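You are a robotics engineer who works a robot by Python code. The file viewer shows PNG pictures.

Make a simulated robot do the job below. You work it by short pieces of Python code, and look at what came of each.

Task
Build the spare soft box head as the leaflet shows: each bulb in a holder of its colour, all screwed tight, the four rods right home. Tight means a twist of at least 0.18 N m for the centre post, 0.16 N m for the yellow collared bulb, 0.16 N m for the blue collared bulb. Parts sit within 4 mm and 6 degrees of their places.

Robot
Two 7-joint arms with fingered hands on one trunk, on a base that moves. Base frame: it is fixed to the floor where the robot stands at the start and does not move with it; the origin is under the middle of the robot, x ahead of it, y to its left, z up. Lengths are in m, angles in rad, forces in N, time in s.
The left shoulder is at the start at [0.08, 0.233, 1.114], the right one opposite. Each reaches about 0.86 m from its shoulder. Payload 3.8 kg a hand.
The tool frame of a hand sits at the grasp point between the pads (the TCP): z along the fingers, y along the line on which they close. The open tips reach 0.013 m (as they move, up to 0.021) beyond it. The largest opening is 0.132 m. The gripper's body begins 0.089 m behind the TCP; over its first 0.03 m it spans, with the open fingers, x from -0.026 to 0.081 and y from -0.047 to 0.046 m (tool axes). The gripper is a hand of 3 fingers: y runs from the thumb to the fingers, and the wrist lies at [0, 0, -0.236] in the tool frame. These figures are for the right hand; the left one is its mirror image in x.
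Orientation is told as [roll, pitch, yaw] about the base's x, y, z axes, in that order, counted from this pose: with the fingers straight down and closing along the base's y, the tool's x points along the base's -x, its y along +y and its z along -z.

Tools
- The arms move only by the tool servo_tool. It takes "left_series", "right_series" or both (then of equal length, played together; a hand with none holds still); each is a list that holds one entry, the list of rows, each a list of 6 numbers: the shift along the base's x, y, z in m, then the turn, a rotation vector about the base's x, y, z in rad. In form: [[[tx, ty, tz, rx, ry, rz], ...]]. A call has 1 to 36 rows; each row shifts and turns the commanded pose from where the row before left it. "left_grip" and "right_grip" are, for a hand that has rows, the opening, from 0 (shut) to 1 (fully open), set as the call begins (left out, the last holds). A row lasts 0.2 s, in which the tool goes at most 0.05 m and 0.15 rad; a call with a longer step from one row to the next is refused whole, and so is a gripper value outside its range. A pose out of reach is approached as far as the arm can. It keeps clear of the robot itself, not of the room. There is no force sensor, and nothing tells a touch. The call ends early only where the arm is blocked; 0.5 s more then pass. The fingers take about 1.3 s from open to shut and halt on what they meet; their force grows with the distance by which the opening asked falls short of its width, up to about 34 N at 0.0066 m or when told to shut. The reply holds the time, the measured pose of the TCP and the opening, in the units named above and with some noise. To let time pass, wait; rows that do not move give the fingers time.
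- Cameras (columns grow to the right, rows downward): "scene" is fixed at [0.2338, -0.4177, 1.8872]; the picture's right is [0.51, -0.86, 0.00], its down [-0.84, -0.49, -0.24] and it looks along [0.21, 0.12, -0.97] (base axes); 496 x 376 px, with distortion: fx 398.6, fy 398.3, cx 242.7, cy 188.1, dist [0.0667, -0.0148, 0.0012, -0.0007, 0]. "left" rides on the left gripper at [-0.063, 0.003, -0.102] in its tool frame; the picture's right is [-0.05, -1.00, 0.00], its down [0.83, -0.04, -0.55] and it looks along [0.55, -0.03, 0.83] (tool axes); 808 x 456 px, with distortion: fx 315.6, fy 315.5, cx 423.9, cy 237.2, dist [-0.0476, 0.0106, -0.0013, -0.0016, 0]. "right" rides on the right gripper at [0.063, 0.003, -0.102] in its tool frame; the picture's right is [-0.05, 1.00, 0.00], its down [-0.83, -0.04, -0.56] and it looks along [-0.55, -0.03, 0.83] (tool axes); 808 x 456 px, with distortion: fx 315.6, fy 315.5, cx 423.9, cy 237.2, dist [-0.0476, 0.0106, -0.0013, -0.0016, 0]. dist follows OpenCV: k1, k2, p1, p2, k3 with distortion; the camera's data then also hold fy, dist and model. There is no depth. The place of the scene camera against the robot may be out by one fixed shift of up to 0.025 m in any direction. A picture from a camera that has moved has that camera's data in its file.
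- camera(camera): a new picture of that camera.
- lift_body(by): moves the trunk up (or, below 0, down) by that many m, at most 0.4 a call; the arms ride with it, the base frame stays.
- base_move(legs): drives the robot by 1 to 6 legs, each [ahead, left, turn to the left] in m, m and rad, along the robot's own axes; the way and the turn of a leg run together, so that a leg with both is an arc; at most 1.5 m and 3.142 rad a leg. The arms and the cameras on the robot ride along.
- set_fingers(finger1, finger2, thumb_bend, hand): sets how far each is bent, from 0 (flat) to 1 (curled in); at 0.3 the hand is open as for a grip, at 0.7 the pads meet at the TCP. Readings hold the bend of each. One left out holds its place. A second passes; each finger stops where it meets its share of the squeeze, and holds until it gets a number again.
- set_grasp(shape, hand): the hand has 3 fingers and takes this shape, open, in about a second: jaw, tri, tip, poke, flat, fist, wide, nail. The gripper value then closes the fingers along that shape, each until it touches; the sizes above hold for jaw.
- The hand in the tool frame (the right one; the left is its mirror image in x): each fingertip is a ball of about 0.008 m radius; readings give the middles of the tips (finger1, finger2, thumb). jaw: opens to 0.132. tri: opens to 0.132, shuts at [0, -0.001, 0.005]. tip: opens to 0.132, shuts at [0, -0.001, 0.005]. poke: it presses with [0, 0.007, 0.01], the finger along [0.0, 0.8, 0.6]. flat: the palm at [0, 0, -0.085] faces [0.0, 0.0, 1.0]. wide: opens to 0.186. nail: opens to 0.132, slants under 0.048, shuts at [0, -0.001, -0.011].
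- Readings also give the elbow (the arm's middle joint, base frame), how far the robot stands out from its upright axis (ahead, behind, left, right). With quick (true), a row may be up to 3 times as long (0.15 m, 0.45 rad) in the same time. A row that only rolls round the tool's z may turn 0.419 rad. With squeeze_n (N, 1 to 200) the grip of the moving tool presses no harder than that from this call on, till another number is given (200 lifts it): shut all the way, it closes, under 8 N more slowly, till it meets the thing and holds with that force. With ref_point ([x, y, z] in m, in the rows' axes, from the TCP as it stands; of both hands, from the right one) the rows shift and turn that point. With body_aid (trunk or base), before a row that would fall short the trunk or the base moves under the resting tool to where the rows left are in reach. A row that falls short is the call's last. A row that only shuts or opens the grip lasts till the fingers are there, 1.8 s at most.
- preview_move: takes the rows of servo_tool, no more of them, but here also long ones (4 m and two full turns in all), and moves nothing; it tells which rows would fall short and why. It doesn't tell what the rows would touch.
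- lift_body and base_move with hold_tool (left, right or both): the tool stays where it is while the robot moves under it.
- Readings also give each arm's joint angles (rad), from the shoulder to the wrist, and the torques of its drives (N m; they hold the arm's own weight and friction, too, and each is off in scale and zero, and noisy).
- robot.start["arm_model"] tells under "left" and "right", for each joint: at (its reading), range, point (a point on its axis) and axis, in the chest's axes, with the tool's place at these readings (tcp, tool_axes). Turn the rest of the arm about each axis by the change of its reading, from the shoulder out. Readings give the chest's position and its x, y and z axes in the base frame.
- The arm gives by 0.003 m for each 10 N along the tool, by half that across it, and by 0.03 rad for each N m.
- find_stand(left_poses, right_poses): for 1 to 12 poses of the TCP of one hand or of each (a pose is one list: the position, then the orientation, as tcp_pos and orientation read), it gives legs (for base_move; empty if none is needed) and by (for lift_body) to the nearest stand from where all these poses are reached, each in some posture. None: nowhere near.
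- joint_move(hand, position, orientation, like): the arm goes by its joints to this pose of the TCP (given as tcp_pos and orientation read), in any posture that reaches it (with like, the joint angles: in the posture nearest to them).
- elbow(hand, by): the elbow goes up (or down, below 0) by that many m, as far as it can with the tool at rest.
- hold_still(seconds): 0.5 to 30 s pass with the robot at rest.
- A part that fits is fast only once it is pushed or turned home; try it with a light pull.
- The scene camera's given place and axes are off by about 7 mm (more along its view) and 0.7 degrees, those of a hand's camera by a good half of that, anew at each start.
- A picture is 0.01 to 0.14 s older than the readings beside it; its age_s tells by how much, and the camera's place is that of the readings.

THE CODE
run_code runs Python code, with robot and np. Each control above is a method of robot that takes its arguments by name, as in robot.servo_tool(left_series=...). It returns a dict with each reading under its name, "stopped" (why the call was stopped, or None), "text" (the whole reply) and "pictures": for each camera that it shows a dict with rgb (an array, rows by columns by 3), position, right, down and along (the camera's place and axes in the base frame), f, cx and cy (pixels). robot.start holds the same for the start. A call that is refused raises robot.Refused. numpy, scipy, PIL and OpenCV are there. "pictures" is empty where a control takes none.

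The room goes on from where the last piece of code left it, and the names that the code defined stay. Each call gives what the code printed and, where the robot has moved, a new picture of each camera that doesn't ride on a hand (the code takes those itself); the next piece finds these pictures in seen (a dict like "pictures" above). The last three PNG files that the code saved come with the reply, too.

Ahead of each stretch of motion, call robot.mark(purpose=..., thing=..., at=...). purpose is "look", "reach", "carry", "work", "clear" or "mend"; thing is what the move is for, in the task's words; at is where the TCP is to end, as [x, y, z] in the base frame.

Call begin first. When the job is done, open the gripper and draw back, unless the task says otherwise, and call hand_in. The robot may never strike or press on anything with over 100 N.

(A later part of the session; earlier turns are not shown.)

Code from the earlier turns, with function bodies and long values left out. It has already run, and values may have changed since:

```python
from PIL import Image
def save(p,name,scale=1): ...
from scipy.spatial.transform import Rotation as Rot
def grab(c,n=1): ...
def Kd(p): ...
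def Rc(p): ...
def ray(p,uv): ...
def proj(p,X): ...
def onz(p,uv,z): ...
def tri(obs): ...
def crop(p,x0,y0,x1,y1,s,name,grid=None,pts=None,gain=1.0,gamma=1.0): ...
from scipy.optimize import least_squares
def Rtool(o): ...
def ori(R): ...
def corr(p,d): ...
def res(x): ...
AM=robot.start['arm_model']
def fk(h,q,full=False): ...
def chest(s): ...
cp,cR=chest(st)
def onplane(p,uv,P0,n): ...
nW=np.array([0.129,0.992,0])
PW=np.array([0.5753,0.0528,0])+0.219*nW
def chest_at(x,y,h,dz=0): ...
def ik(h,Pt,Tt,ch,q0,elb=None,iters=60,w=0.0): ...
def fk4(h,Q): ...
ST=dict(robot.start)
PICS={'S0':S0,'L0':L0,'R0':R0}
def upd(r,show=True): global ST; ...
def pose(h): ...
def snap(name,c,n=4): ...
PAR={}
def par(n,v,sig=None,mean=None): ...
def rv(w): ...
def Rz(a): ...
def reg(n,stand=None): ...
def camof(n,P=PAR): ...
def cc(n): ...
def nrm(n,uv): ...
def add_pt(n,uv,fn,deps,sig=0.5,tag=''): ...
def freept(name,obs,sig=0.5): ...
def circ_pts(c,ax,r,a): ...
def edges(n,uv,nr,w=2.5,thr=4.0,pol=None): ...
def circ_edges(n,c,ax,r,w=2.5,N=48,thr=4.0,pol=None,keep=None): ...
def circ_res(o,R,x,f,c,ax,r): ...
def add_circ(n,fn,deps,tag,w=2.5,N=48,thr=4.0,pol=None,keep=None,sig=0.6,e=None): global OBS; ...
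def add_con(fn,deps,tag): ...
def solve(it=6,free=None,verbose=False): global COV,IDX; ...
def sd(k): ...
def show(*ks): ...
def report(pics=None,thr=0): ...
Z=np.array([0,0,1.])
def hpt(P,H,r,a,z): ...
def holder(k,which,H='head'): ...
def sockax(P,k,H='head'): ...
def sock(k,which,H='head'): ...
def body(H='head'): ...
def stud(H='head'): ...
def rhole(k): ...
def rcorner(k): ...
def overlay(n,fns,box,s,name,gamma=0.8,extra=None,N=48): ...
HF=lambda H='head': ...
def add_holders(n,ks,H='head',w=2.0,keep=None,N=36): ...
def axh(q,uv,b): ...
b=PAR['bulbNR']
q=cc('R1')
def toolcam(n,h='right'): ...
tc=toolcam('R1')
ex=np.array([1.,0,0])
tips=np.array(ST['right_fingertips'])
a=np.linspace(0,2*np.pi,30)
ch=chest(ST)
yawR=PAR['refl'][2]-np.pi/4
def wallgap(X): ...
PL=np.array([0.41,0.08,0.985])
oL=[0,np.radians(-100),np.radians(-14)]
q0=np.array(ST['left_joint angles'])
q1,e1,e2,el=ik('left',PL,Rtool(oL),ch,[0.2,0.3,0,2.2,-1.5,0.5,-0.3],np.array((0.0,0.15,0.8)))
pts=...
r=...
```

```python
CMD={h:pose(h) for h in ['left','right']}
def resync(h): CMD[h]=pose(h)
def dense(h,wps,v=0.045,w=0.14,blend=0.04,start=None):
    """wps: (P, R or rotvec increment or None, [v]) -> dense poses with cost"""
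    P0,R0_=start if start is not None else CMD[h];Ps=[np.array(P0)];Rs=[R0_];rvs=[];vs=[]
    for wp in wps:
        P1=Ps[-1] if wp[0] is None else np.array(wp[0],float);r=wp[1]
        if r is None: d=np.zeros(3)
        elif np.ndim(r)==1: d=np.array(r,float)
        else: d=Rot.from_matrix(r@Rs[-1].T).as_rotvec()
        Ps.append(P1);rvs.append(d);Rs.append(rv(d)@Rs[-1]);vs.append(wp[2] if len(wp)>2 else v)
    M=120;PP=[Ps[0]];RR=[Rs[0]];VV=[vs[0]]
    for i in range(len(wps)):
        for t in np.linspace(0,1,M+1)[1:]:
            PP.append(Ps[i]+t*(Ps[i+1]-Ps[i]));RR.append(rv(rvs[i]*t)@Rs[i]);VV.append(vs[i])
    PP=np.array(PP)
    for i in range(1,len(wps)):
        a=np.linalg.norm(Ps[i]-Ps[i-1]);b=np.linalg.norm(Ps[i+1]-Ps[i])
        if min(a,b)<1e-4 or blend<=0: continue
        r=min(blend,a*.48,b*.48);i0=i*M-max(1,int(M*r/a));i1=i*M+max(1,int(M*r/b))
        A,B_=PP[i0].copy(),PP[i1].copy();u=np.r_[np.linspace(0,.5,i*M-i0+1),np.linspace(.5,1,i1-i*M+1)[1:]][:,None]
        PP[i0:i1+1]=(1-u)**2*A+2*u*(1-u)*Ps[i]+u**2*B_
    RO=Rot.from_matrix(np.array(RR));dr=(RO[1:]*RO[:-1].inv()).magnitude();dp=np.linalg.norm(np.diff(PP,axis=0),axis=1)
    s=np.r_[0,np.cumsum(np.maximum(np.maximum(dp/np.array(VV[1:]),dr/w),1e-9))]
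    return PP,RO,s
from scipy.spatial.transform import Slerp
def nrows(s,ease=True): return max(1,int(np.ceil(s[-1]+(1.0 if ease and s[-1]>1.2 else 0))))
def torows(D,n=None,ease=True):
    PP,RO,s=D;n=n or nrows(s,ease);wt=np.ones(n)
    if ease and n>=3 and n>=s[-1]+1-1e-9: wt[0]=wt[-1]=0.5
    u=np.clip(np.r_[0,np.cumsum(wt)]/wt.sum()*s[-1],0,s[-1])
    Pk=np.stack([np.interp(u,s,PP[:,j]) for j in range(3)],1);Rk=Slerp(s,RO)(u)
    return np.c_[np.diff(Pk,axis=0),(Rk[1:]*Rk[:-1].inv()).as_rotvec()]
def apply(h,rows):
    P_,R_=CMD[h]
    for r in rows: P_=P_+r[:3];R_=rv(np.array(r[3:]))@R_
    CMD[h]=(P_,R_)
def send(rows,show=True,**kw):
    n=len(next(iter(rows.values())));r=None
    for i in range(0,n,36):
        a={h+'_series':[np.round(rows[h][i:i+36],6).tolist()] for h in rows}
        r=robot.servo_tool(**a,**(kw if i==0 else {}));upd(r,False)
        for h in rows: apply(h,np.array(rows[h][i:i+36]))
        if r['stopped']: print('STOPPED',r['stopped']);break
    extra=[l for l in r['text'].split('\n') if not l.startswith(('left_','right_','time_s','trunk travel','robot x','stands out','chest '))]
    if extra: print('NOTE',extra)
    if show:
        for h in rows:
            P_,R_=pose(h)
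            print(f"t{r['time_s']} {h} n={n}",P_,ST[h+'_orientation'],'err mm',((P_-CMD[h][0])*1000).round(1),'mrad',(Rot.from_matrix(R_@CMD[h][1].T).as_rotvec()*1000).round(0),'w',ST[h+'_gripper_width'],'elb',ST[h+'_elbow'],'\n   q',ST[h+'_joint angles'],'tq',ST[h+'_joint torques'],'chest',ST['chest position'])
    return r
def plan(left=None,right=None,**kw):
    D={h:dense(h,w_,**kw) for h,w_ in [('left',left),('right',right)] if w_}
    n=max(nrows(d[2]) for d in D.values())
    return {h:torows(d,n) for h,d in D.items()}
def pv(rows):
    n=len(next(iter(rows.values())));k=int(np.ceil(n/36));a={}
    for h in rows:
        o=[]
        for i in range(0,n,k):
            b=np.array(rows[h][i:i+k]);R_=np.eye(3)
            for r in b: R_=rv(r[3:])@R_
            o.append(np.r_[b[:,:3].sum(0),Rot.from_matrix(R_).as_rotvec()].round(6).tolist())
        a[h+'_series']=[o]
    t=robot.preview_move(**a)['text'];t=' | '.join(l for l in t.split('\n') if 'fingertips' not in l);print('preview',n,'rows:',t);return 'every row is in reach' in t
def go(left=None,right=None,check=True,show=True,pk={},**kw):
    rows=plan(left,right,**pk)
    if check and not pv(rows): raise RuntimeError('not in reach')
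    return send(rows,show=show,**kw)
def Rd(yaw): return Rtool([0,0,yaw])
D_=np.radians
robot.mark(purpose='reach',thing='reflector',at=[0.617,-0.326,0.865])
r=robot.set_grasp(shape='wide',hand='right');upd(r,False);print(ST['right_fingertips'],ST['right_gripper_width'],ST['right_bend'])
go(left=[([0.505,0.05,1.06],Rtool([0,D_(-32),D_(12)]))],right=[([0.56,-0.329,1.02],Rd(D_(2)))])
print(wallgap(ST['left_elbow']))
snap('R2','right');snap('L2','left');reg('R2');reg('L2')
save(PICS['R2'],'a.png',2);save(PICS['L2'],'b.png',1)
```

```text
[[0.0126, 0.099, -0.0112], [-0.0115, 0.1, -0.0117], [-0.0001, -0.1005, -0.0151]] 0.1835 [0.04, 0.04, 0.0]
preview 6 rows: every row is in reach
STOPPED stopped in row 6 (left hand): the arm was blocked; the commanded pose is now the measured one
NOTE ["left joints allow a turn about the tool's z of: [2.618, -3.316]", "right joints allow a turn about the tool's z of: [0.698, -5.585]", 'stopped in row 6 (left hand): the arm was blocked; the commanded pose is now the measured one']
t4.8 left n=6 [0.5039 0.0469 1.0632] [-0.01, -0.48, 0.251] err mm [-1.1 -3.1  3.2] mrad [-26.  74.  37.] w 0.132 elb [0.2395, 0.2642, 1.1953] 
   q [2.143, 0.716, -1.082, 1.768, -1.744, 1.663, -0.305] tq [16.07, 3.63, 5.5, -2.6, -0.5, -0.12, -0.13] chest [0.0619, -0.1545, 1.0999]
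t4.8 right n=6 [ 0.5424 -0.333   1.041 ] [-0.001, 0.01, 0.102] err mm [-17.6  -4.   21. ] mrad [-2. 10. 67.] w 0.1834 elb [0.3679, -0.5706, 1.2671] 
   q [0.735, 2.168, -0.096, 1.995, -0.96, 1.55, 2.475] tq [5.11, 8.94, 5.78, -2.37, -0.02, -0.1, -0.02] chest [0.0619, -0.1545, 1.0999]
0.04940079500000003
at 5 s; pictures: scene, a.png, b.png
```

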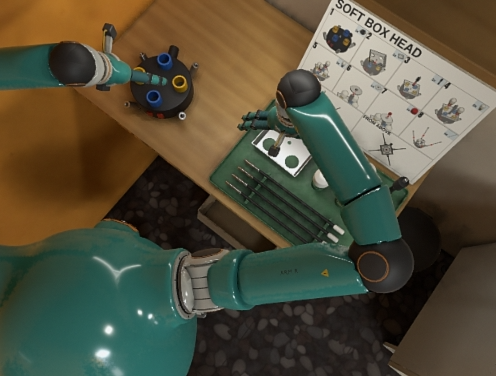

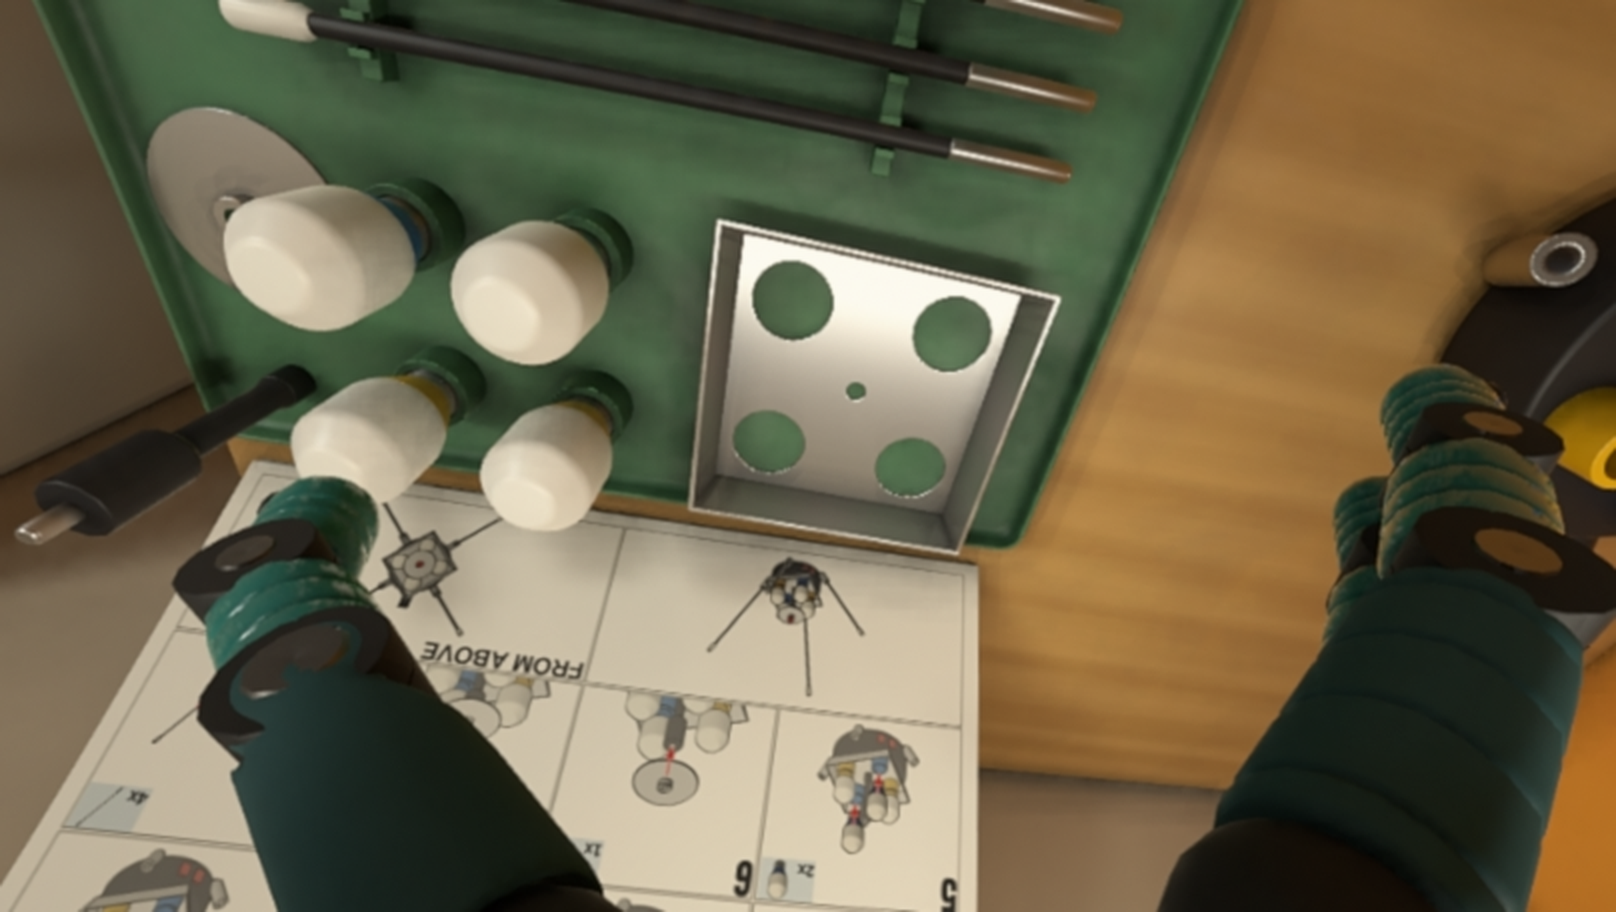

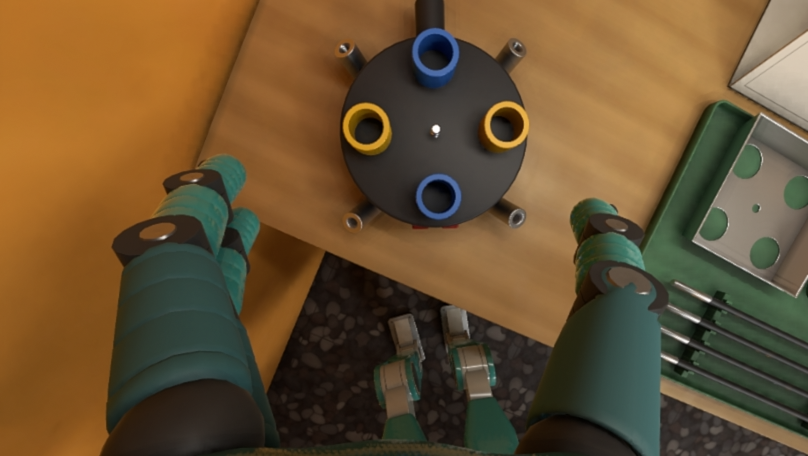

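```python
resync('left');resync('right');ch=chest(ST)
q0=np.array(ST['left_joint angles'])
def jpath(h,qa,qb,n=9):
    c,R=ch
    for t in np.linspace(0,1,n):
        P_,T,pts,_=fk(h,qa+t*(qb-qa),True);Pw=c+R@P_;Tw=R@T
        low=min((Pw+Tw@np.array([x,y,0.005]))[2] for x,y in [(.012,.074),(-.012,.074),(0,-.075)])
        print('  ',round(t,2),Pw.round(3),Tw[:,2].round(2),'low',round(low,3),'elb',(c+R@pts[3]).round(3),'gap',round(wallgap(c+R@pts[3]),3))
oL=[0,D_(-104),D_(-13)];PL=np.array([0.415,0.08,0.987])
qf,*e=ik('left',PL,Rtool(oL),ch,[0.34,0.31,-0.24,2.4,-2.5,0.53,-1.8],np.array((0.0,0.16,0.8)));print(qf.round(2),e)
for Pm,om in [([0.50,0.06,1.06],[0,D_(-75),D_(0)]),([0.50,0.07,1.08],[0,D_(-65),D_(5)])]:
    qm,*e=ik('left',Pm,Rtool(om),ch,[1.2,0.5,-0.6,2.1,-2.2,1.2,-0.9],np.array((0.15,0.2,0.88)));print(qm.round(2),e)
    jpath('left',q0,qm);jpath('left',qm,qf)
```

```text
[ 0.35  0.36 -0.3   2.4  -2.59  0.37 -1.73] [np.float64(7.170762694466411e-05), np.float64(0.00012384025261148694), array([-0.06626845,  0.16171897,  0.78132046])]
[ 1.39  0.68 -0.7   2.38 -2.86  1.5  -0.58] [np.float64(0.00047548545579931316), np.float64(0.006779831415273408), array([0.17928602, 0.30266432, 0.9727787 ])]
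   0.0 [0.503 0.047 1.061] [ 0.45  0.11 -0.89] low 1.051 elb [0.239 0.264 1.195] gap 0.05
   0.12 [0.512 0.046 1.046] [ 0.53  0.09 -0.85] low 1.034 elb [0.24  0.272 1.167] gap 0.042
   0.25 [0.519 0.044 1.034] [ 0.6   0.07 -0.79] low 1.023 elb [0.239 0.279 1.138] gap 0.034
   0.38 [0.523 0.042 1.028] [ 0.68  0.04 -0.73] low 1.016 elb [0.235 0.286 1.109] gap 0.028
   0.5 [0.525 0.04  1.026] [ 0.75  0.02 -0.66] low 1.014 elb [0.229 0.291 1.081] gap 0.024
   0.62 [0.524 0.041 1.029] [ 0.82 -0.   -0.57] low 1.016 elb [0.22  0.296 1.052] gap 0.02
   0.75 [0.519 0.044 1.036] [ 0.88 -0.02 -0.48] low 1.023 elb [0.209 0.299 1.025] gap 0.018
   0.88 [0.512 0.05  1.047] [ 0.93 -0.02 -0.38] low 1.034 elb [0.195 0.302 0.998] gap 0.018
   1.0 [0.5  0.06 1.06] [ 0.96 -0.   -0.26] low 1.047 elb [0.179 0.303 0.973] gap 0.019
   0.0 [0.5  0.06 1.06] [ 0.96 -0.   -0.26] low 1.047 elb [0.179 0.303 0.973] gap 0.019
   0.12 [0.496 0.038 1.035] [ 0.95 -0.14 -0.27] low 1.022 elb [0.16  0.294 0.935] gap 0.03
   0.25 [0.489 0.021 1.017] [ 0.94 -0.25 -0.25] low 1.002 elb [0.136 0.283 0.899] gap 0.045
   0.38 [0.48  0.01  1.005] [ 0.92 -0.34 -0.2 ] low 0.99 elb [0.108 0.268 0.868] gap 0.062
   0.5 [0.47  0.007 0.999] [ 0.91 -0.39 -0.12] low 0.984 elb [0.077 0.252 0.84 ] gap 0.083
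   0.62 [0.459 0.012 0.996] [ 0.91 -0.41 -0.03] low 0.981 elb [0.043 0.233 0.817] gap 0.106
   0.75 [0.447 0.027 0.994] [ 0.92 -0.38  0.07] low 0.98 elb [0.008 0.211 0.8  ] gap 0.132
   0.88 [0.433 0.05  0.992] [ 0.93 -0.32  0.16] low 0.979 elb [-0.029  0.187  0.788] gap 0.16
   1.0 [0.415 0.08  0.987] [ 0.95 -0.22  0.24] low 0.977 elb [-0.066  0.162  0.781] gap 0.191
[ 1.38  0.33 -0.41  2.28 -2.86  1.88 -0.92] [np.float64(8.726029446497083e-05), np.float64(0.0007031865799424428), array([0.22876877, 0.21664596, 0.93727111])]
   0.0 [0.503 0.047 1.061] [ 0.45  0.11 -0.89] low 1.051 elb [0.239 0.264 1.195] gap 0.05
   0.12 [0.508 0.032 1.051] [ 0.52  0.09 -0.85] low 1.042 elb [0.249 0.262 1.164] gap 0.051
   0.25 [0.512 0.019 1.046] [ 0.59  0.06 -0.81] low 1.038 elb [0.255 0.259 1.132] gap 0.053
   0.38 [0.515 0.009 1.047] [ 0.66  0.02 -0.75] low 1.039 elb [0.259 0.255 1.099] gap 0.056
   0.5 [0.517 0.005 1.052] [ 0.72 -0.   -0.69] low 1.044 elb [0.259 0.25  1.066] gap 0.061
   0.62 [0.516 0.008 1.06 ] [ 0.78 -0.02 -0.62] low 1.051 elb [0.256 0.244 1.032] gap 0.068
   0.75 [0.514 0.019 1.068] [ 0.84 -0.01 -0.55] low 1.059 elb [0.25  0.236 1.   ] gap 0.076
   0.88 [0.509 0.04  1.076] [ 0.88  0.02 -0.48] low 1.065 elb [0.241 0.227 0.968] gap 0.086
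   1.0 [0.5  0.07 1.08] [ 0.9   0.08 -0.42] low 1.067 elb [0.229 0.217 0.937] gap 0.098
   0.0 [0.5  0.07 1.08] [ 0.9   0.08 -0.42] low 1.067 elb [0.229 0.217 0.937] gap 0.098
   0.12 [0.506 0.059 1.055] [ 0.92 -0.04 -0.39] low 1.042 elb [0.201 0.218 0.903] gap 0.1
   0.25 [0.507 0.049 1.034] [ 0.93 -0.14 -0.33] low 1.02 elb [0.17  0.217 0.872] gap 0.106
   0.38 [0.502 0.042 1.017] [ 0.94 -0.23 -0.26] low 1.003 elb [0.135 0.213 0.845] gap 0.114
   0.5 [0.492 0.039 1.005] [ 0.94 -0.29 -0.17] low 0.991 elb [0.098 0.207 0.822] gap 0.125
   0.62 [0.479 0.041 0.997] [ 0.95 -0.32 -0.07] low 0.983 elb [0.058 0.199 0.804] gap 0.138
   0.75 [0.461 0.049 0.992] [ 0.95 -0.31  0.03] low 0.979 elb [0.017 0.188 0.791] gap 0.154
   0.88 [0.44  0.062 0.989] [ 0.95 -0.28  0.14] low 0.977 elb [-0.024  0.176  0.784] gap 0.171
   1.0 [0.415 0.08  0.987] [ 0.95 -0.22  0.24] low 0.977 elb [-0.066  0.162  0.781] gap 0.191
at 5 s; pictures: none, as the robot has not moved
```

```python
jpath('left',q0,qf);print()
for Pm,om in [([0.50,0.02,1.09],[0,D_(-66),D_(0)]),([0.49,0.02,1.07],[0,D_(-70),D_(-3)])]:
    qm,*e=ik('left',Pm,Rtool(om),ch,[1.38,0.2,-0.4,2.28,-2.7,1.8,-0.9],np.array((0.25,0.15,0.93)));print(qm.round(2),e)
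    jpath('left',q0,qm);jpath('left',qm,qf)
```

```text
0.0 [0.503 0.047 1.061] [ 0.45  0.11 -0.89] low 1.051 elb [0.239 0.264 1.195] gap 0.05
   0.12 [0.511 0.002 1.005] [ 0.48 -0.12 -0.87] low 0.985 elb [0.245 0.274 1.124] gap 0.039
   0.25 [ 0.509 -0.04   0.969] [ 0.51 -0.35 -0.79] low 0.939 elb [0.236 0.278 1.051] gap 0.036
   0.38 [ 0.502 -0.07   0.955] [ 0.55 -0.54 -0.64] low 0.918 elb [0.211 0.276 0.981] gap 0.041
   0.5 [ 0.494 -0.082  0.956] [ 0.62 -0.65 -0.44] low 0.918 elb [0.174 0.267 0.917] gap 0.055
   0.62 [ 0.485 -0.07   0.967] [ 0.71 -0.67 -0.23] low 0.931 elb [0.124 0.251 0.863] gap 0.077
   0.75 [ 0.473 -0.035  0.978] [ 0.81 -0.59 -0.03] low 0.949 elb [0.065 0.228 0.821] gap 0.108
   0.88 [0.451 0.018 0.985] [ 0.9  -0.43  0.13] low 0.965 elb [0.001 0.197 0.793] gap 0.146
   1.0 [0.415 0.08  0.987] [ 0.95 -0.22  0.24] low 0.977 elb [-0.066  0.162  0.781] gap 0.191

[ 1.43  0.26 -0.47  2.28 -2.86  1.88 -0.9 ] [np.float64(2.6708664597478734e-05), np.float64(0.0005879052659276707), array([0.24604803, 0.19474898, 0.94651724])]
   0.0 [0.503 0.047 1.061] [ 0.45  0.11 -0.89] low 1.051 elb [0.239 0.264 1.195] gap 0.05
   0.12 [0.508 0.028 1.05 ] [ 0.52  0.09 -0.85] low 1.042 elb [0.25  0.259 1.165] gap 0.053
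   0.25 [0.512 0.01  1.045] [ 0.59  0.06 -0.81] low 1.037 elb [0.259 0.253 1.134] gap 0.058
   0.38 [ 0.514 -0.005  1.046] [ 0.66  0.02 -0.75] low 1.037 elb [0.264 0.247 1.102] gap 0.064
   0.5 [ 0.514 -0.016  1.051] [ 0.72 -0.02 -0.69] low 1.042 elb [0.267 0.239 1.07 ] gap 0.071
   0.62 [ 0.513 -0.02   1.06 ] [ 0.78 -0.05 -0.62] low 1.052 elb [0.266 0.23  1.038] gap 0.08
   0.75 [ 0.511 -0.016  1.071] [ 0.84 -0.06 -0.55] low 1.063 elb [0.262 0.219 1.007] gap 0.091
   0.88 [ 0.507 -0.003  1.082] [ 0.88 -0.04 -0.47] low 1.071 elb [0.255 0.208 0.976] gap 0.103
   1.0 [0.5  0.02 1.09] [ 0.91 -0.   -0.41] low 1.077 elb [0.246 0.195 0.947] gap 0.117
   0.0 [0.5  0.02 1.09] [ 0.91 -0.   -0.41] low 1.077 elb [0.246 0.195 0.947] gap 0.117
   0.12 [0.506 0.014 1.065] [ 0.92 -0.11 -0.37] low 1.052 elb [0.218 0.2   0.91 ] gap 0.116
   0.25 [0.507 0.011 1.045] [ 0.93 -0.21 -0.32] low 1.03 elb [0.185 0.202 0.877] gap 0.118
   0.38 [0.503 0.011 1.028] [ 0.93 -0.28 -0.24] low 1.012 elb [0.149 0.201 0.848] gap 0.123
   0.5 [0.493 0.015 1.014] [ 0.93 -0.33 -0.15] low 0.999 elb [0.109 0.198 0.823] gap 0.132
   0.62 [0.48  0.024 1.004] [ 0.94 -0.35 -0.05] low 0.99 elb [0.067 0.192 0.804] gap 0.143
   0.75 [0.463 0.038 0.997] [ 0.94 -0.33  0.05] low 0.984 elb [0.024 0.184 0.791] gap 0.157
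   0.88 [0.441 0.057 0.991] [ 0.95 -0.29  0.15] low 0.979 elb [-0.021  0.174  0.783] gap 0.173
   1.0 [0.415 0.08  0.987] [ 0.95 -0.22  0.24] low 0.977 elb [-0.066  0.162  0.781] gap 0.191
[ 1.35  0.37 -0.54  2.36 -2.86  1.73 -0.85] [np.float64(9.396286960976563e-05), np.float64(0.0012625766120790392), array([0.21756315, 0.22567526, 0.92923595])]
   0.0 [0.503 0.047 1.061] [ 0.45  0.11 -0.89] low 1.051 elb [0.239 0.264 1.195] gap 0.05
   0.12 [0.508 0.031 1.044] [ 0.51  0.08 -0.85] low 1.035 elb [0.248 0.263 1.163] gap 0.049
   0.25 [0.511 0.015 1.033] [ 0.58  0.04 -0.81] low 1.025 elb [0.253 0.262 1.129] gap 0.05
   0.38 [5.120e-01 1.000e-03 1.029e+00] [ 0.65 -0.   -0.76] low 1.02 elb [0.256 0.259 1.095] gap 0.052
   0.5 [ 0.511 -0.01   1.03 ] [ 0.72 -0.05 -0.69] low 1.021 elb [0.255 0.255 1.061] gap 0.056
   0.62 [ 0.509 -0.015  1.036] [ 0.79 -0.08 -0.61] low 1.027 elb [0.25  0.25  1.026] gap 0.062
   0.75 [ 0.505 -0.012  1.046] [ 0.85 -0.1  -0.52] low 1.036 elb [0.242 0.244 0.993] gap 0.07
   0.88 [ 4.990e-01 -1.000e-03  1.058e+00] [ 0.9  -0.09 -0.43] low 1.047 elb [0.231 0.235 0.96 ] gap 0.079
   1.0 [0.49 0.02 1.07] [ 0.94 -0.05 -0.34] low 1.057 elb [0.218 0.226 0.929] gap 0.09
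   0.0 [0.49 0.02 1.07] [ 0.94 -0.05 -0.34] low 1.057 elb [0.218 0.226 0.929] gap 0.09
   0.12 [0.492 0.011 1.049] [ 0.93 -0.16 -0.32] low 1.036 elb [0.19  0.225 0.897] gap 0.095
   0.25 [0.49  0.005 1.033] [ 0.93 -0.25 -0.27] low 1.018 elb [0.16  0.222 0.867] gap 0.101
   0.38 [0.485 0.004 1.02 ] [ 0.93 -0.32 -0.2 ] low 1.005 elb [0.126 0.217 0.842] gap 0.111
   0.5 [0.477 0.008 1.01 ] [ 0.93 -0.36 -0.12] low 0.995 elb [0.09 0.21 0.82] gap 0.123
   0.62 [0.466 0.018 1.003] [ 0.93 -0.37 -0.03] low 0.989 elb [0.053 0.201 0.803] gap 0.137
   0.75 [0.453 0.033 0.997] [ 0.94 -0.35  0.07] low 0.984 elb [0.013 0.189 0.791] gap 0.153
   0.88 [0.436 0.054 0.992] [ 0.94 -0.3   0.16] low 0.98 elb [-0.026  0.176  0.784] gap 0.171
   1.0 [0.415 0.08  0.987] [ 0.95 -0.22  0.24] low 0.977 elb [-0.066  0.162  0.781] gap 0.191
at 5 s; pictures: none, as the robot has not moved
```

```python
qm=np.array([1.45,0.22,-0.5,2.25,-2.74,1.84,-0.92])
jpath('left',q0,qm,5)
P_,T=fk('left',qm);Pm=ch[0]+ch[1]@P_;om=ori(ch[1]@T);print(Pm,om)
robot.mark(purpose='clear',thing='soft box head',at=PL.tolist())
r=upd(robot.joint_move(hand='left',position=Pm.round(4).tolist(),orientation=om.round(4).tolist(),like=qm.tolist()))
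print(wallgap(ST['left_elbow']))
snap('L3','left');reg('L3');save(PICS['L3'],'b.png',2)
ch=chest(ST);jpath('left',np.array(ST['left_joint angles']),qf)
```

```text
0.0 [0.503 0.047 1.061] [ 0.45  0.11 -0.89] low 1.051 elb [0.239 0.264 1.195] gap 0.05
   0.25 [5.08e-01 1.00e-03 1.04e+00] [ 0.56  0.04 -0.83] low 1.032 elb [0.261 0.25  1.134] gap 0.061
   0.5 [ 0.506 -0.036  1.04 ] [ 0.68 -0.07 -0.73] low 1.032 elb [0.271 0.232 1.071] gap 0.077
   0.75 [ 0.502 -0.051  1.056] [ 0.79 -0.15 -0.6 ] low 1.047 elb [0.268 0.209 1.007] gap 0.101
   1.0 [ 0.495 -0.032  1.077] [ 0.87 -0.15 -0.46] low 1.064 elb [0.253 0.181 0.948] gap 0.131
[ 0.49480649 -0.03151998  1.07707383] [-0.00462886 -1.09089553 -0.16375513]
t 6.8 stopped stopped (left hand): the arm was blocked; the commanded pose is now the measured one
  left [0.5136, 0.0199, 1.0617] [0.0, -0.656, 0.164] w 0.132 elb [0.2434, 0.2638, 1.1927] 
    q [2.14, 0.7, -1.107, 1.895, -1.911, 1.592, -0.25] tq [16.18, 4.11, 5.76, -2.33, -0.71, 0.0, -0.1]
  right [0.5425, -0.3332, 1.0411] [-0.001, 0.01, 0.102] w 0.1834 elb [0.3652, -0.5673, 1.267] 
    q [0.738, 2.169, -0.096, 1.993, -0.958, 1.552, 2.473] tq [6.28, 8.93, 5.69, -2.46, 0.06, -0.04, -0.04]
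0.049294495000000035
   0.0 [0.513 0.02  1.062] [ 0.6   0.1  -0.79] low 1.051 elb [0.244 0.26  1.192] gap 0.053
   0.12 [ 0.513 -0.026  1.012] [ 0.6  -0.15 -0.79] low 0.993 elb [0.249 0.271 1.121] gap 0.042
   0.25 [ 0.505 -0.065  0.983] [ 0.59 -0.38 -0.71] low 0.955 elb [0.239 0.275 1.049] gap 0.038
   0.38 [ 0.495 -0.091  0.973] [ 0.61 -0.56 -0.57] low 0.939 elb [0.214 0.274 0.979] gap 0.043
   0.5 [ 0.486 -0.096  0.977] [ 0.65 -0.66 -0.38] low 0.941 elb [0.176 0.265 0.916] gap 0.057
   0.62 [ 0.479 -0.078  0.986] [ 0.72 -0.67 -0.18] low 0.953 elb [0.126 0.249 0.862] gap 0.079
   0.75 [ 0.468 -0.039  0.993] [ 0.81 -0.58  0.01] low 0.966 elb [0.067 0.226 0.82 ] gap 0.109
   0.88 [0.449 0.016 0.993] [ 0.89 -0.42  0.15] low 0.974 elb [0.002 0.197 0.793] gap 0.147
   1.0 [0.416 0.08  0.987] [ 0.95 -0.22  0.24] low 0.976 elb [-0.065  0.162  0.782] gap 0.19
at 7 s; pictures: scene, b.png
```

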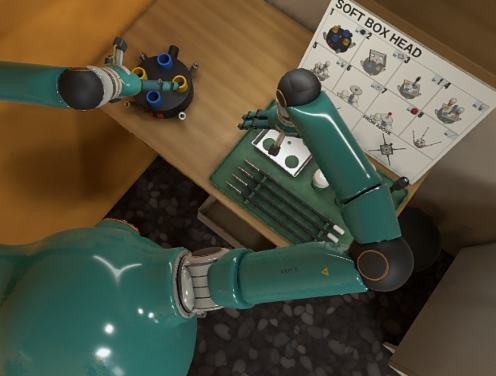

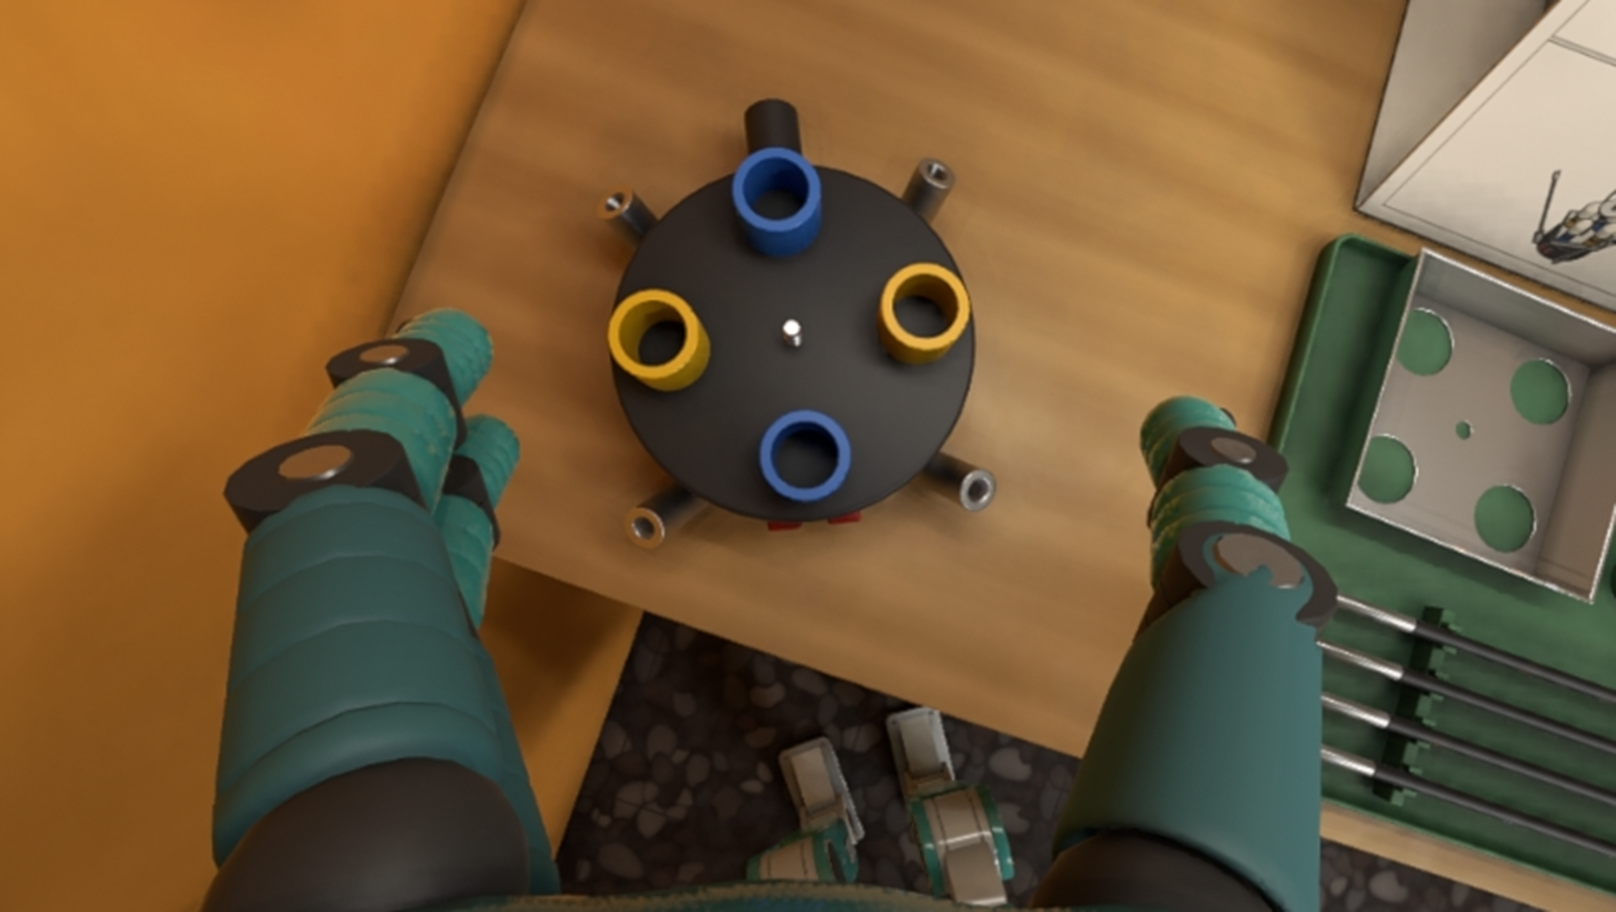

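```python
snap('S2','scene',8);reg('S2')
a=np.hstack([crop(PICS[n],0,0,70,110,7,None,grid=10,gamma=0.8) for n in ['S0','S1','S2']]);Image.fromarray(a).save('a.png')
def gravA(h,q):
    P_,T,pts,axs=fk(h,q,True);g=cR.T@np.array([0,0,-9.81])
    ms=[(pts[2],2),(pts[3],3),(pts[4],4),(pts[5],5),(P_-0.12*T[:,2],7)]
    return np.array([[ -np.dot(np.cross(p-pts[j],g),axs[j]) if j<n else 0 for p,n in ms] for j in range(7)])
data=[('left',[2.168,0.476,-0.937,1.204,-1.51,2.002,-0.318],[18.66,4.6,4.8,-0.27,-0.2,-0.04,0]),('right',[1.045,2.121,0.175,1.995,-0.707,2.002,2.377],[3.6,7.1,4.55,-2.42,0.02,0,0]),('right',[0.736,2.168,-0.096,1.994,-0.96,1.55,2.475],[5.7,8.94,5.73,-2.41,0.02,-0.07,-0.03])]
from scipy.optimize import nnls
A=np.vstack([gravA(h,q) for h,q,t in data]);b=np.concatenate([t for h,q,t in data]);MASS=nnls(A,b)[0];print(MASS,(A@MASS-b).round(2))
for q,t in [([2.143,0.716,-1.082,1.768,-1.744,1.663,-0.305],[16.07,3.63,5.5,-2.6,-0.5,-0.12,-0.13]),(ST['left_joint angles'],ST['left_joint torques'])]:
    print((np.array(t)-gravA('left',q)@MASS).round(2))
print(ST['chest position'],ST['robot x, y, heading'],ST['stands out'])
```

```text
[7.80297025 0.         0.         0.         2.02775667] [-1.13  0.3   0.55  0.18  0.2   0.04 -0.    0.11  0.71 -0.88 -1.42 -0.02
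 -0.   -0.   -0.3   0.89 -0.62 -0.96 -0.    0.08  0.03]
[-0.17 -0.56 -1.08 -1.22  0.51  0.22 -0.13]
[ 0.26 -0.06 -0.99 -0.83  0.66  0.34 -0.1 ]
[0.0634, -0.1543, 1.1002] [0.0368, -0.1674, 0.497] [0.56, 0.28, 0.337, 0.59]
at 7 s; pictures: a.png
```

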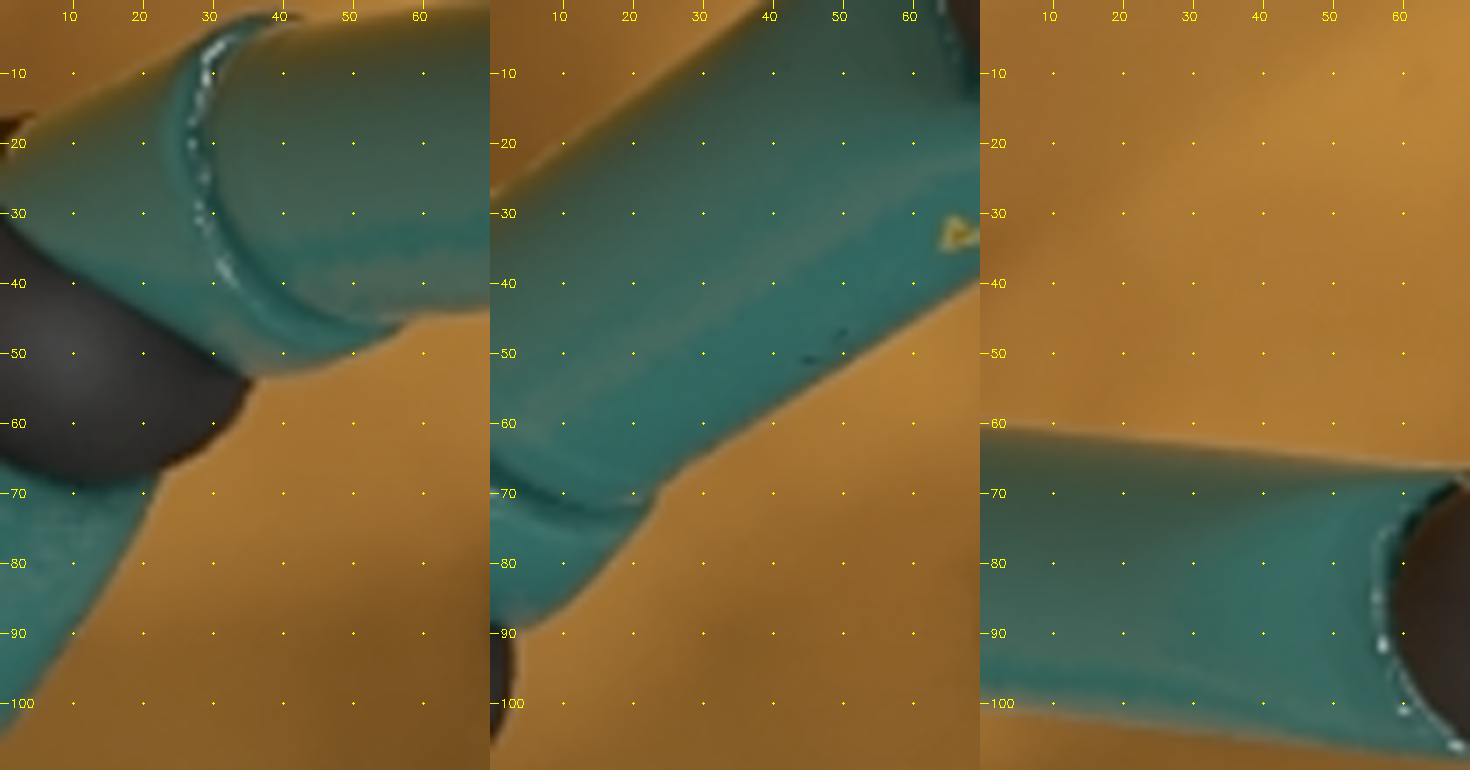

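```python
resync('left');resync('right');ch=(np.array([0.0622,-0.1539,1.1003]),chest(ST)[1])
def swivel(h,Pt,Rt,q,zs):
    for z in zs:
        c,R=ch;Pt_=R.T@(np.array(Pt)-c);Tt=R.T@Rt;lim=np.array(AM[h]['range'])
        def f(q):
            P_,T,pts,axs=fk(h,q,True)
            return np.r_[(P_-Pt_)*10,Rot.from_matrix(T@Tt.T).as_rotvec()*2,((c+R@pts[3])[2]-z)*0.3]
        q=least_squares(f,np.clip(q,lim[:,0]+1e-3,lim[:,1]-1e-3),bounds=(lim[:,0],lim[:,1])).x
        e=c+R@fk(h,q,True)[2][3];print('  ',q.round(2),e.round(3),round(wallgap(e),3))
    return q
q0=np.array(ST['left_joint angles'])
swivel('left',*pose('left'),q0,[1.193,1.17,1.14,1.1,1.05,1.0,0.95]);print()
swivel('left',[0.53,-0.04,1.04],Rtool([0,D_(-42),D_(5)]),q0,[1.193,1.17,1.14,1.1,1.05,1.0,0.95,0.9])
```

```text
[ 2.14  0.7  -1.11  1.89 -1.91  1.58 -0.25] [0.243 0.261 1.193] 0.053
   [ 2.07  0.66 -1.02  1.89 -1.97  1.66 -0.28] [0.251 0.258 1.17 ] 0.054
   [ 1.98  0.6  -0.9   1.89 -2.05  1.77 -0.33] [0.26  0.252 1.14 ] 0.059
   [ 1.88  0.5  -0.76  1.88 -2.17  1.91 -0.42] [0.272 0.236 1.1  ] 0.074
   [ 1.8   0.41 -0.65  1.88 -2.28  2.01 -0.5 ] [0.279 0.217 1.07 ] 0.091
   [ 1.8   0.41 -0.65  1.88 -2.28  2.01 -0.5 ] [0.279 0.217 1.07 ] 0.091
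   [ 1.8   0.41 -0.65  1.88 -2.28  2.01 -0.5 ] [0.279 0.217 1.07 ] 0.091

   [ 2.18  0.58 -1.22  1.88 -2.03  1.49 -0.17] [0.266 0.225 1.193] 0.085
   [ 2.11  0.54 -1.13  1.88 -2.08  1.56 -0.21] [0.272 0.224 1.17 ] 0.085
   [ 2.02  0.5  -1.03  1.87 -2.15  1.66 -0.27] [0.279 0.22  1.14 ] 0.088
   [ 1.91  0.41 -0.89  1.87 -2.26  1.78 -0.36] [0.286 0.208 1.1  ] 0.099
   [ 1.78  0.28 -0.73  1.86 -2.43  1.93 -0.51] [0.291 0.181 1.05 ] 0.125
   [ 1.7   0.18 -0.63  1.86 -2.57  2.01 -0.62] [0.291 0.158 1.021] 0.148
   [ 1.7   0.18 -0.63  1.86 -2.57  2.01 -0.63] [0.291 0.158 1.02 ] 0.148
   [ 1.7   0.18 -0.63  1.86 -2.57  2.01 -0.63] [0.291 0.158 1.02 ] 0.148
at 7 s; pictures: none, as the robot has not moved
```

```python
def sim(h,q,rows,start,chs=None,sub=4,out=False):
    c,R=chs or ch;q=np.array(q,float);P_,R_=start;lim=np.array(AM[h]['range']);lim=lim+np.array([.005,-.005]);tr=[]
    for r in rows:
        for k in range(sub):
            P_=P_+r[:3]/sub;R_=rv(np.array(r[3:])/sub)@R_
            for it in range(3):
                p,T,pts,axs=fk(h,q,True)
                e=np.r_[R.T@(P_-c)-p,Rot.from_matrix(R.T@R_@T.T).as_rotvec()*0.3]
                J=np.vstack([np.cross(axs,p-pts).T,axs.T*0.3]);fr=np.ones(7,bool);dq=np.zeros(7)
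                for _ in range(4):
                    Jf=J[:,fr];dq[fr]=Jf.T@np.linalg.solve(Jf@Jf.T+1e-5*np.eye(6),e-J[:,~fr]@dq[~fr])
                    bad=((q+dq<lim[:,0])|(q+dq>lim[:,1]))&fr
                    if not bad.any(): break
                    dq[bad]=np.clip(q+dq,lim[:,0],lim[:,1])[bad]-q[bad];fr&=~bad
                q=q+dq
        p,T,pts,axs=fk(h,q,True);el=c+R@pts[3];tr.append((q.copy(),el,np.linalg.norm(c+R@p-P_)))
        if out: print('  ',q.round(2),el.round(3),'gap',round(wallgap(el),3),'err',round(tr[-1][2],4))
    return tr
s0=(np.array([0.4383,-0.3367,1.17]),Rtool([0,-0.002,0.496]))
rows=torows(dense('right',[([0.5424,-0.333,1.041],Rtool([0,0.01,0.102]))],start=s0))
print(sim('right',[1.044,2.121,0.175,1.995,-0.707,2.002,2.377],rows,s0)[-1], 'real [0.735,2.168,-0.096,1.995,-0.96,1.55,2.475]')
s0=(np.array([0.4959,0.0375,1.0804]),Rtool([0,-0.002,0.499]))
rows=torows(dense('left',[([0.5039,0.0469,1.0632],Rtool([-0.01,-0.48,0.251]))],start=s0))
print(sim('left',[2.168,0.478,-0.937,1.204,-1.51,2.002,-0.318],rows,s0)[-1],'real [2.143,0.716,-1.082,1.768,-1.744,1.663,-0.305]')
P1=np.array([0.53,-0.04,1.04]);R1_=Rtool([0,D_(-42),D_(5)])
rows=plan(left=[(P1,R1_)])['left'];tr=sim('left',q0,rows,CMD['left'],out=True);print()
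q1=swivel('left',P1,R1_,tr[-1][0],[1.1,1.03]);print()
rows=torows(dense('left',[([0.50,0.0,1.0],Rtool([0,D_(-85),D_(-5)])),(PL,Rtool(oL))],start=(P1,R1_)))
tr=sim('left',q1,rows,(P1,R1_),out=True)
```

```text
(array([ 1.1017566 ,  1.94779564, -0.29589629,  2.01875448, -1.0876095 ,
        1.75629281,  2.59967884]), array([ 0.3969074 , -0.58406973,  1.21065418]), np.float64(2.0108343393525103e-05)) real [0.735,2.168,-0.096,1.995,-0.96,1.55,2.475]
(array([ 2.06331363,  0.66582861, -0.96114059,  1.76314989, -1.81793713,
        1.7626408 , -0.33087477]), array([0.24920497, 0.26046661, 1.16996226]), np.float64(4.147269713391603e-05)) real [2.143,0.716,-1.082,1.768,-1.744,1.663,-0.305]
   [ 2.14  0.66 -1.12  1.89 -1.95  1.57 -0.23] [0.25  0.252 1.189] gap 0.06 err 0.0
   [ 2.14  0.59 -1.15  1.88 -2.02  1.54 -0.2 ] [0.263 0.234 1.183] gap 0.076 err 0.0
   [ 2.14  0.56 -1.17  1.88 -2.05  1.53 -0.19] [0.269 0.225 1.18 ] gap 0.085 err 0.0

   [ 1.91  0.41 -0.89  1.87 -2.26  1.78 -0.36] [0.286 0.208 1.1  ] 0.099
   [ 1.73  0.22 -0.66  1.86 -2.52  1.98 -0.58] [0.291 0.166 1.03 ] 0.14

   [ 1.69  0.25 -0.68  1.93 -2.56  1.95 -0.58] [0.285 0.177 1.02 ] gap 0.13 err 0.0
   [ 1.61  0.31 -0.73  2.06 -2.66  1.87 -0.57] [0.271 0.197 0.999] gap 0.112 err 0.0
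   [ 1.54  0.37 -0.78  2.17 -2.78  1.77 -0.56] [0.253 0.218 0.98 ] gap 0.094 err 0.0
   [ 1.55  0.51 -0.93  2.26 -2.86  1.62 -0.42] [0.235 0.255 0.992] gap 0.059 err 0.0
   [ 2.53  0.78 -2.06  2.35 -2.86  1.28  0.68] [0.205 0.245 1.287] gap 0.073 err 0.0647
   [ 2.96 -0.4  -2.56  2.3  -2.86  1.62  1.99] [ 0.225 -0.118  1.24 ] gap 0.43 err 0.1082
   [ 2.96 -0.09 -2.56  2.35 -2.86  1.59  1.75] [ 0.232 -0.044  1.303] gap 0.356 err 0.0193
   [ 2.82 -0.09 -2.56  2.43 -2.86  1.88  1.73] [ 0.257 -0.024  1.276] gap 0.333 err 0.0362
   [ 2.78 -0.07 -2.56  2.48 -2.86  2.    1.74] [ 0.263 -0.015  1.27 ] gap 0.323 err 0.0572
   [ 2.81 -0.06 -2.56  2.51 -2.86  2.    1.75] [ 0.259 -0.015  1.278] gap 0.323 err 0.0713
at 7 s; pictures: none, as the robot has not moved
```

```python
def swv(h,q):
    c,R=ch;pts=c+fk(h,q,True)[2]@R.T;S=c+R@np.array([0.02,0.233 if h=='left' else -0.233,0.018]);n=pts[5]-S;n/=np.linalg.norm(n)
    d=-Z+n*n[2];d/=np.linalg.norm(d);o=np.cross(n,d)*(1 if h=='left' else -1);e=pts[3]-S
    return np.degrees(np.arctan2(e@o,e@d))
def iksw(h,Pt,Rt,q,ang):
    c,R=ch;Pt_=R.T@(np.array(Pt)-c);Tt=R.T@Rt;lim=np.array(AM[h]['range'])
    def f(q):
        P_,T=fk(h,q);return np.r_[(P_-Pt_)*10,Rot.from_matrix(T@Tt.T).as_rotvec()*2,(swv(h,q)-ang)*0.0003]
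    s=least_squares(f,np.clip(q,lim[:,0]+1e-3,lim[:,1]-1e-3),bounds=(lim[:,0],lim[:,1]));return s.x,np.linalg.norm(s.fun[:6])
def simsw(h,q,rows,start,ang,every=1):
    P_,R_=start
    for i,r in enumerate(rows):
        P_=P_+r[:3];R_=rv(np.array(r[3:]))@R_;q,e=iksw(h,P_,R_,q,ang);el=ch[0]+ch[1]@fk(h,q,True)[2][3]
        if i%every==0 or i==len(rows)-1: print('  ',P_.round(3),q.round(2),'sw',round(swv(h,q)),el.round(3),'gap',round(wallgap(el),3),'e',round(e,3))
    return q
print([round(swv('left',q)) for q in ([2.168,0.478,-0.937,1.204,-1.51,2.002,-0.318],[2.143,0.716,-1.082,1.768,-1.744,1.663,-0.305],q0)],[round(swv('right',q)) for q in ([1.044,2.121,0.175,1.995,-0.707,2.002,2.377],[0.735,2.168,-0.096,1.995,-0.96,1.55,2.475])])
PA=np.array([0.555,-0.085,1.01]);RA=Rtool([0,D_(-58),D_(-20)])
rows=plan(left=[([0.535,-0.03,1.045],Rtool([0,D_(-42),D_(3)])),(PA,RA)])['left'];qa=simsw('left',q0,rows,CMD['left'],88);print()
for a in [60,40,25,10]:
    qb,e=iksw('left',PA,RA,qa,a);print(a,qb.round(2),round(swv('left',qb)),(ch[0]+ch[1]@fk('left',qb,True)[2][3]).round(3))
PL=np.array([0.405,0.045,0.987]);oL=[0,D_(-104),D_(-22)]
rows=torows(dense('left',[([0.48,-0.04,0.975],Rtool([0,D_(-88),D_(-30)])),(PL,Rtool(oL))],start=(PA,RA)))
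for a in [15,30]: simsw('left',qb,rows,(PA,RA),a);print()
```

```text
[77, 88, 90] [86, 108]
   [5.220e-01 1.000e-03 1.055e+00] [ 2.1   0.64 -1.08  1.89 -1.99  1.59 -0.27] sw 88 [0.255 0.251 1.176] gap 0.061 e 0.0
   [ 0.535 -0.032  1.042] [ 2.08  0.58 -1.11  1.88 -2.09  1.52 -0.29] sw 88 [0.266 0.236 1.163] gap 0.073 e 0.0
   [ 0.541 -0.048  1.034] [ 2.04  0.59 -1.13  1.93 -2.17  1.41 -0.32] sw 88 [0.264 0.244 1.151] gap 0.066 e 0.0
   [ 0.547 -0.063  1.024] [ 1.99  0.61 -1.16  1.97 -2.27  1.29 -0.36] sw 88 [0.261 0.251 1.137] gap 0.059 e 0.0
   [ 0.552 -0.078  1.015] [ 1.95  0.62 -1.2   1.99 -2.36  1.16 -0.4 ] sw 88 [0.257 0.258 1.123] gap 0.053 e 0.0
   [ 0.555 -0.085  1.01 ] [ 1.93  0.62 -1.21  1.99 -2.41  1.09 -0.42] sw 88 [0.256 0.261 1.116] gap 0.051 e 0.0

60 [ 1.6   0.41 -0.83  1.98 -2.52  1.36 -0.78] 60 [0.256 0.226 1.   ]
40 [ 1.42  0.19 -0.62  1.97 -2.66  1.52 -1.05] 40 [0.249 0.171 0.934]
25 [ 1.31  0.01 -0.47  1.96 -2.8   1.61 -1.26] 25 [0.239 0.116 0.9  ]
10 [ 1.27 -0.08 -0.42  1.96 -2.86  1.64 -1.36] 19 [0.233 0.091 0.89 ]
   [ 0.546 -0.08   1.006] [ 1.19 -0.07 -0.42  2.03 -2.86  1.58 -1.4 ] sw 16 [0.216 0.093 0.871] gap 0.222 e 0.0
   [ 0.529 -0.069  0.998] [ 1.04 -0.01 -0.43  2.14 -2.82  1.43 -1.46] sw 15 [0.179 0.106 0.84 ] gap 0.214 e 0.0
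   [ 0.511 -0.059  0.99 ] [ 0.91  0.06 -0.43  2.21 -2.76  1.24 -1.52] sw 15 [0.138 0.123 0.815] gap 0.203 e 0.0
   [ 0.494 -0.047  0.983] [ 0.78  0.13 -0.42  2.25 -2.65  1.04 -1.63] sw 15 [0.095 0.134 0.796] gap 0.197 e 0.0
   [ 0.474 -0.031  0.979] [ 0.65  0.18 -0.39  2.28 -2.52  0.85 -1.77] sw 15 [0.051 0.14  0.784] gap 0.197 e 0.0
   [ 0.446 -0.001  0.98 ] [ 0.51  0.22 -0.35  2.34 -2.43  0.7  -1.88] sw 15 [0.002 0.141 0.775] gap 0.203 e 0.0
   [0.419 0.03  0.985] [ 0.38  0.25 -0.29  2.38 -2.26  0.57 -2.05] sw 15 [-0.042  0.134  0.773] gap 0.214 e 0.0
   [0.405 0.045 0.987] [ 0.32  0.25 -0.25  2.39 -2.13  0.52 -2.18] sw 15 [-0.063  0.129  0.773] gap 0.223 e 0.0

   [ 0.546 -0.08   1.006] [ 1.28  0.11 -0.53  2.03 -2.75  1.51 -1.2 ] sw 30 [0.227 0.148 0.894] gap 0.167 e 0.0
   [ 0.529 -0.069  0.998] [ 1.15  0.19 -0.55  2.14 -2.75  1.35 -1.23] sw 30 [0.19  0.17  0.865] gap 0.15 e 0.0
   [ 0.511 -0.059  0.99 ] [ 1.01  0.27 -0.56  2.22 -2.75  1.15 -1.28] sw 30 [0.148 0.188 0.84 ] gap 0.137 e 0.0
   [ 0.494 -0.047  0.983] [ 0.88  0.33 -0.55  2.26 -2.71  0.93 -1.36] sw 30 [0.103 0.2   0.821] gap 0.13 e 0.0
   [ 0.474 -0.031  0.979] [ 0.75  0.39 -0.52  2.28 -2.64  0.72 -1.47] sw 30 [0.058 0.207 0.808] gap 0.129 e 0.0
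   [ 0.446 -0.001  0.98 ] [ 0.6   0.44 -0.48  2.35 -2.64  0.56 -1.52] sw 30 [0.006 0.21  0.799] gap 0.134 e 0.0
   [0.419 0.03  0.985] [ 0.46  0.47 -0.41  2.39 -2.55  0.4  -1.64] sw 30 [-0.043  0.205  0.795] gap 0.145 e 0.0
   [0.405 0.045 0.987] [ 0.39  0.48 -0.37  2.4  -2.43  0.32 -1.77] sw 30 [-0.066  0.199  0.795] gap 0.153 e 0.0
at 7 s; pictures: none, as the robot has not moved
```

```python
robot.mark(purpose='mend',thing='left elbow off the wall',at=[0.535,-0.055,1.035])
go(left=[([0.535,-0.055,1.035],Rtool([0,D_(-42),D_(5)]))])
print(wallgap(ST['left_elbow']),swv('left',ST['left_joint angles']))
if not ST['stopped'] and wallgap(ST['left_elbow'])>0.07:
    r=upd(robot.elbow(hand='left',by=-0.2));print(r['text'][-300:])
    print(wallgap(ST['left_elbow']),swv('left',ST['left_joint angles']))
snap('L4','left');reg('L4')
```

```text
preview 3 rows: every row is in reach
NOTE ["left joints allow a turn about the tool's z of: [2.967, -3.665]"]
t7.8 left n=3 [ 0.5347 -0.0535  1.0355] [0.005, -0.726, 0.085] err mm [-0.3  1.5  0.5] mrad [3. 7. 1.] w 0.132 elb [0.2784, 0.2086, 1.1769] 
   q [2.15, 0.51, -1.18, 1.836, -2.059, 1.536, -0.183] tq [15.79, 4.09, 5.22, -1.29, -0.8, -0.2, 0.0] chest [0.0636, -0.1541, 1.1001]
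0.09953789500000002 92.69668014635842
t 9.2 stopped None
  left [0.5349, -0.0532, 1.0354] [0.005, -0.73, 0.081] w 0.132 elb [0.2951, 0.1445, 1.0173] 
    q [1.714, 0.148, -0.648, 1.822, -2.59, 1.998, -0.621] tq [16.19, 1.38, 3.85, 0.98, -0.61, -0.49, -0.08]
  right [0.5428, -0.3329, 1.0409] [-0.001, 0.01, 0.102] w 0.1834 elb [0.3652, -0.5673, 1.267] 
    q [0.742, 2.169, -0.098, 1.993, -0.958, 1.552, 2.473] tq [5.27, 9.25, 6.21, -2.42, 0.02, -0.01, -0.02]
2]
right_elbow: [0.3652, -0.5673, 1.267]
trunk travel left (down, up): [-0.399, 0.082]
robot x, y, heading: [0.0366, -0.1677, 0.497]
stands out: [0.55, 0.28, 0.313, 0.59]
chest position: [0.0638, -0.1541, 1.0998]
chest axes: [[0.8029, 0.4362, -0.4063], [-0.4774, 0.8787, 0.0], [0.357, 0.194, 0.9137]]
0.16097079500000003 49.63554154250206
at 9 s; pictures: scene
```

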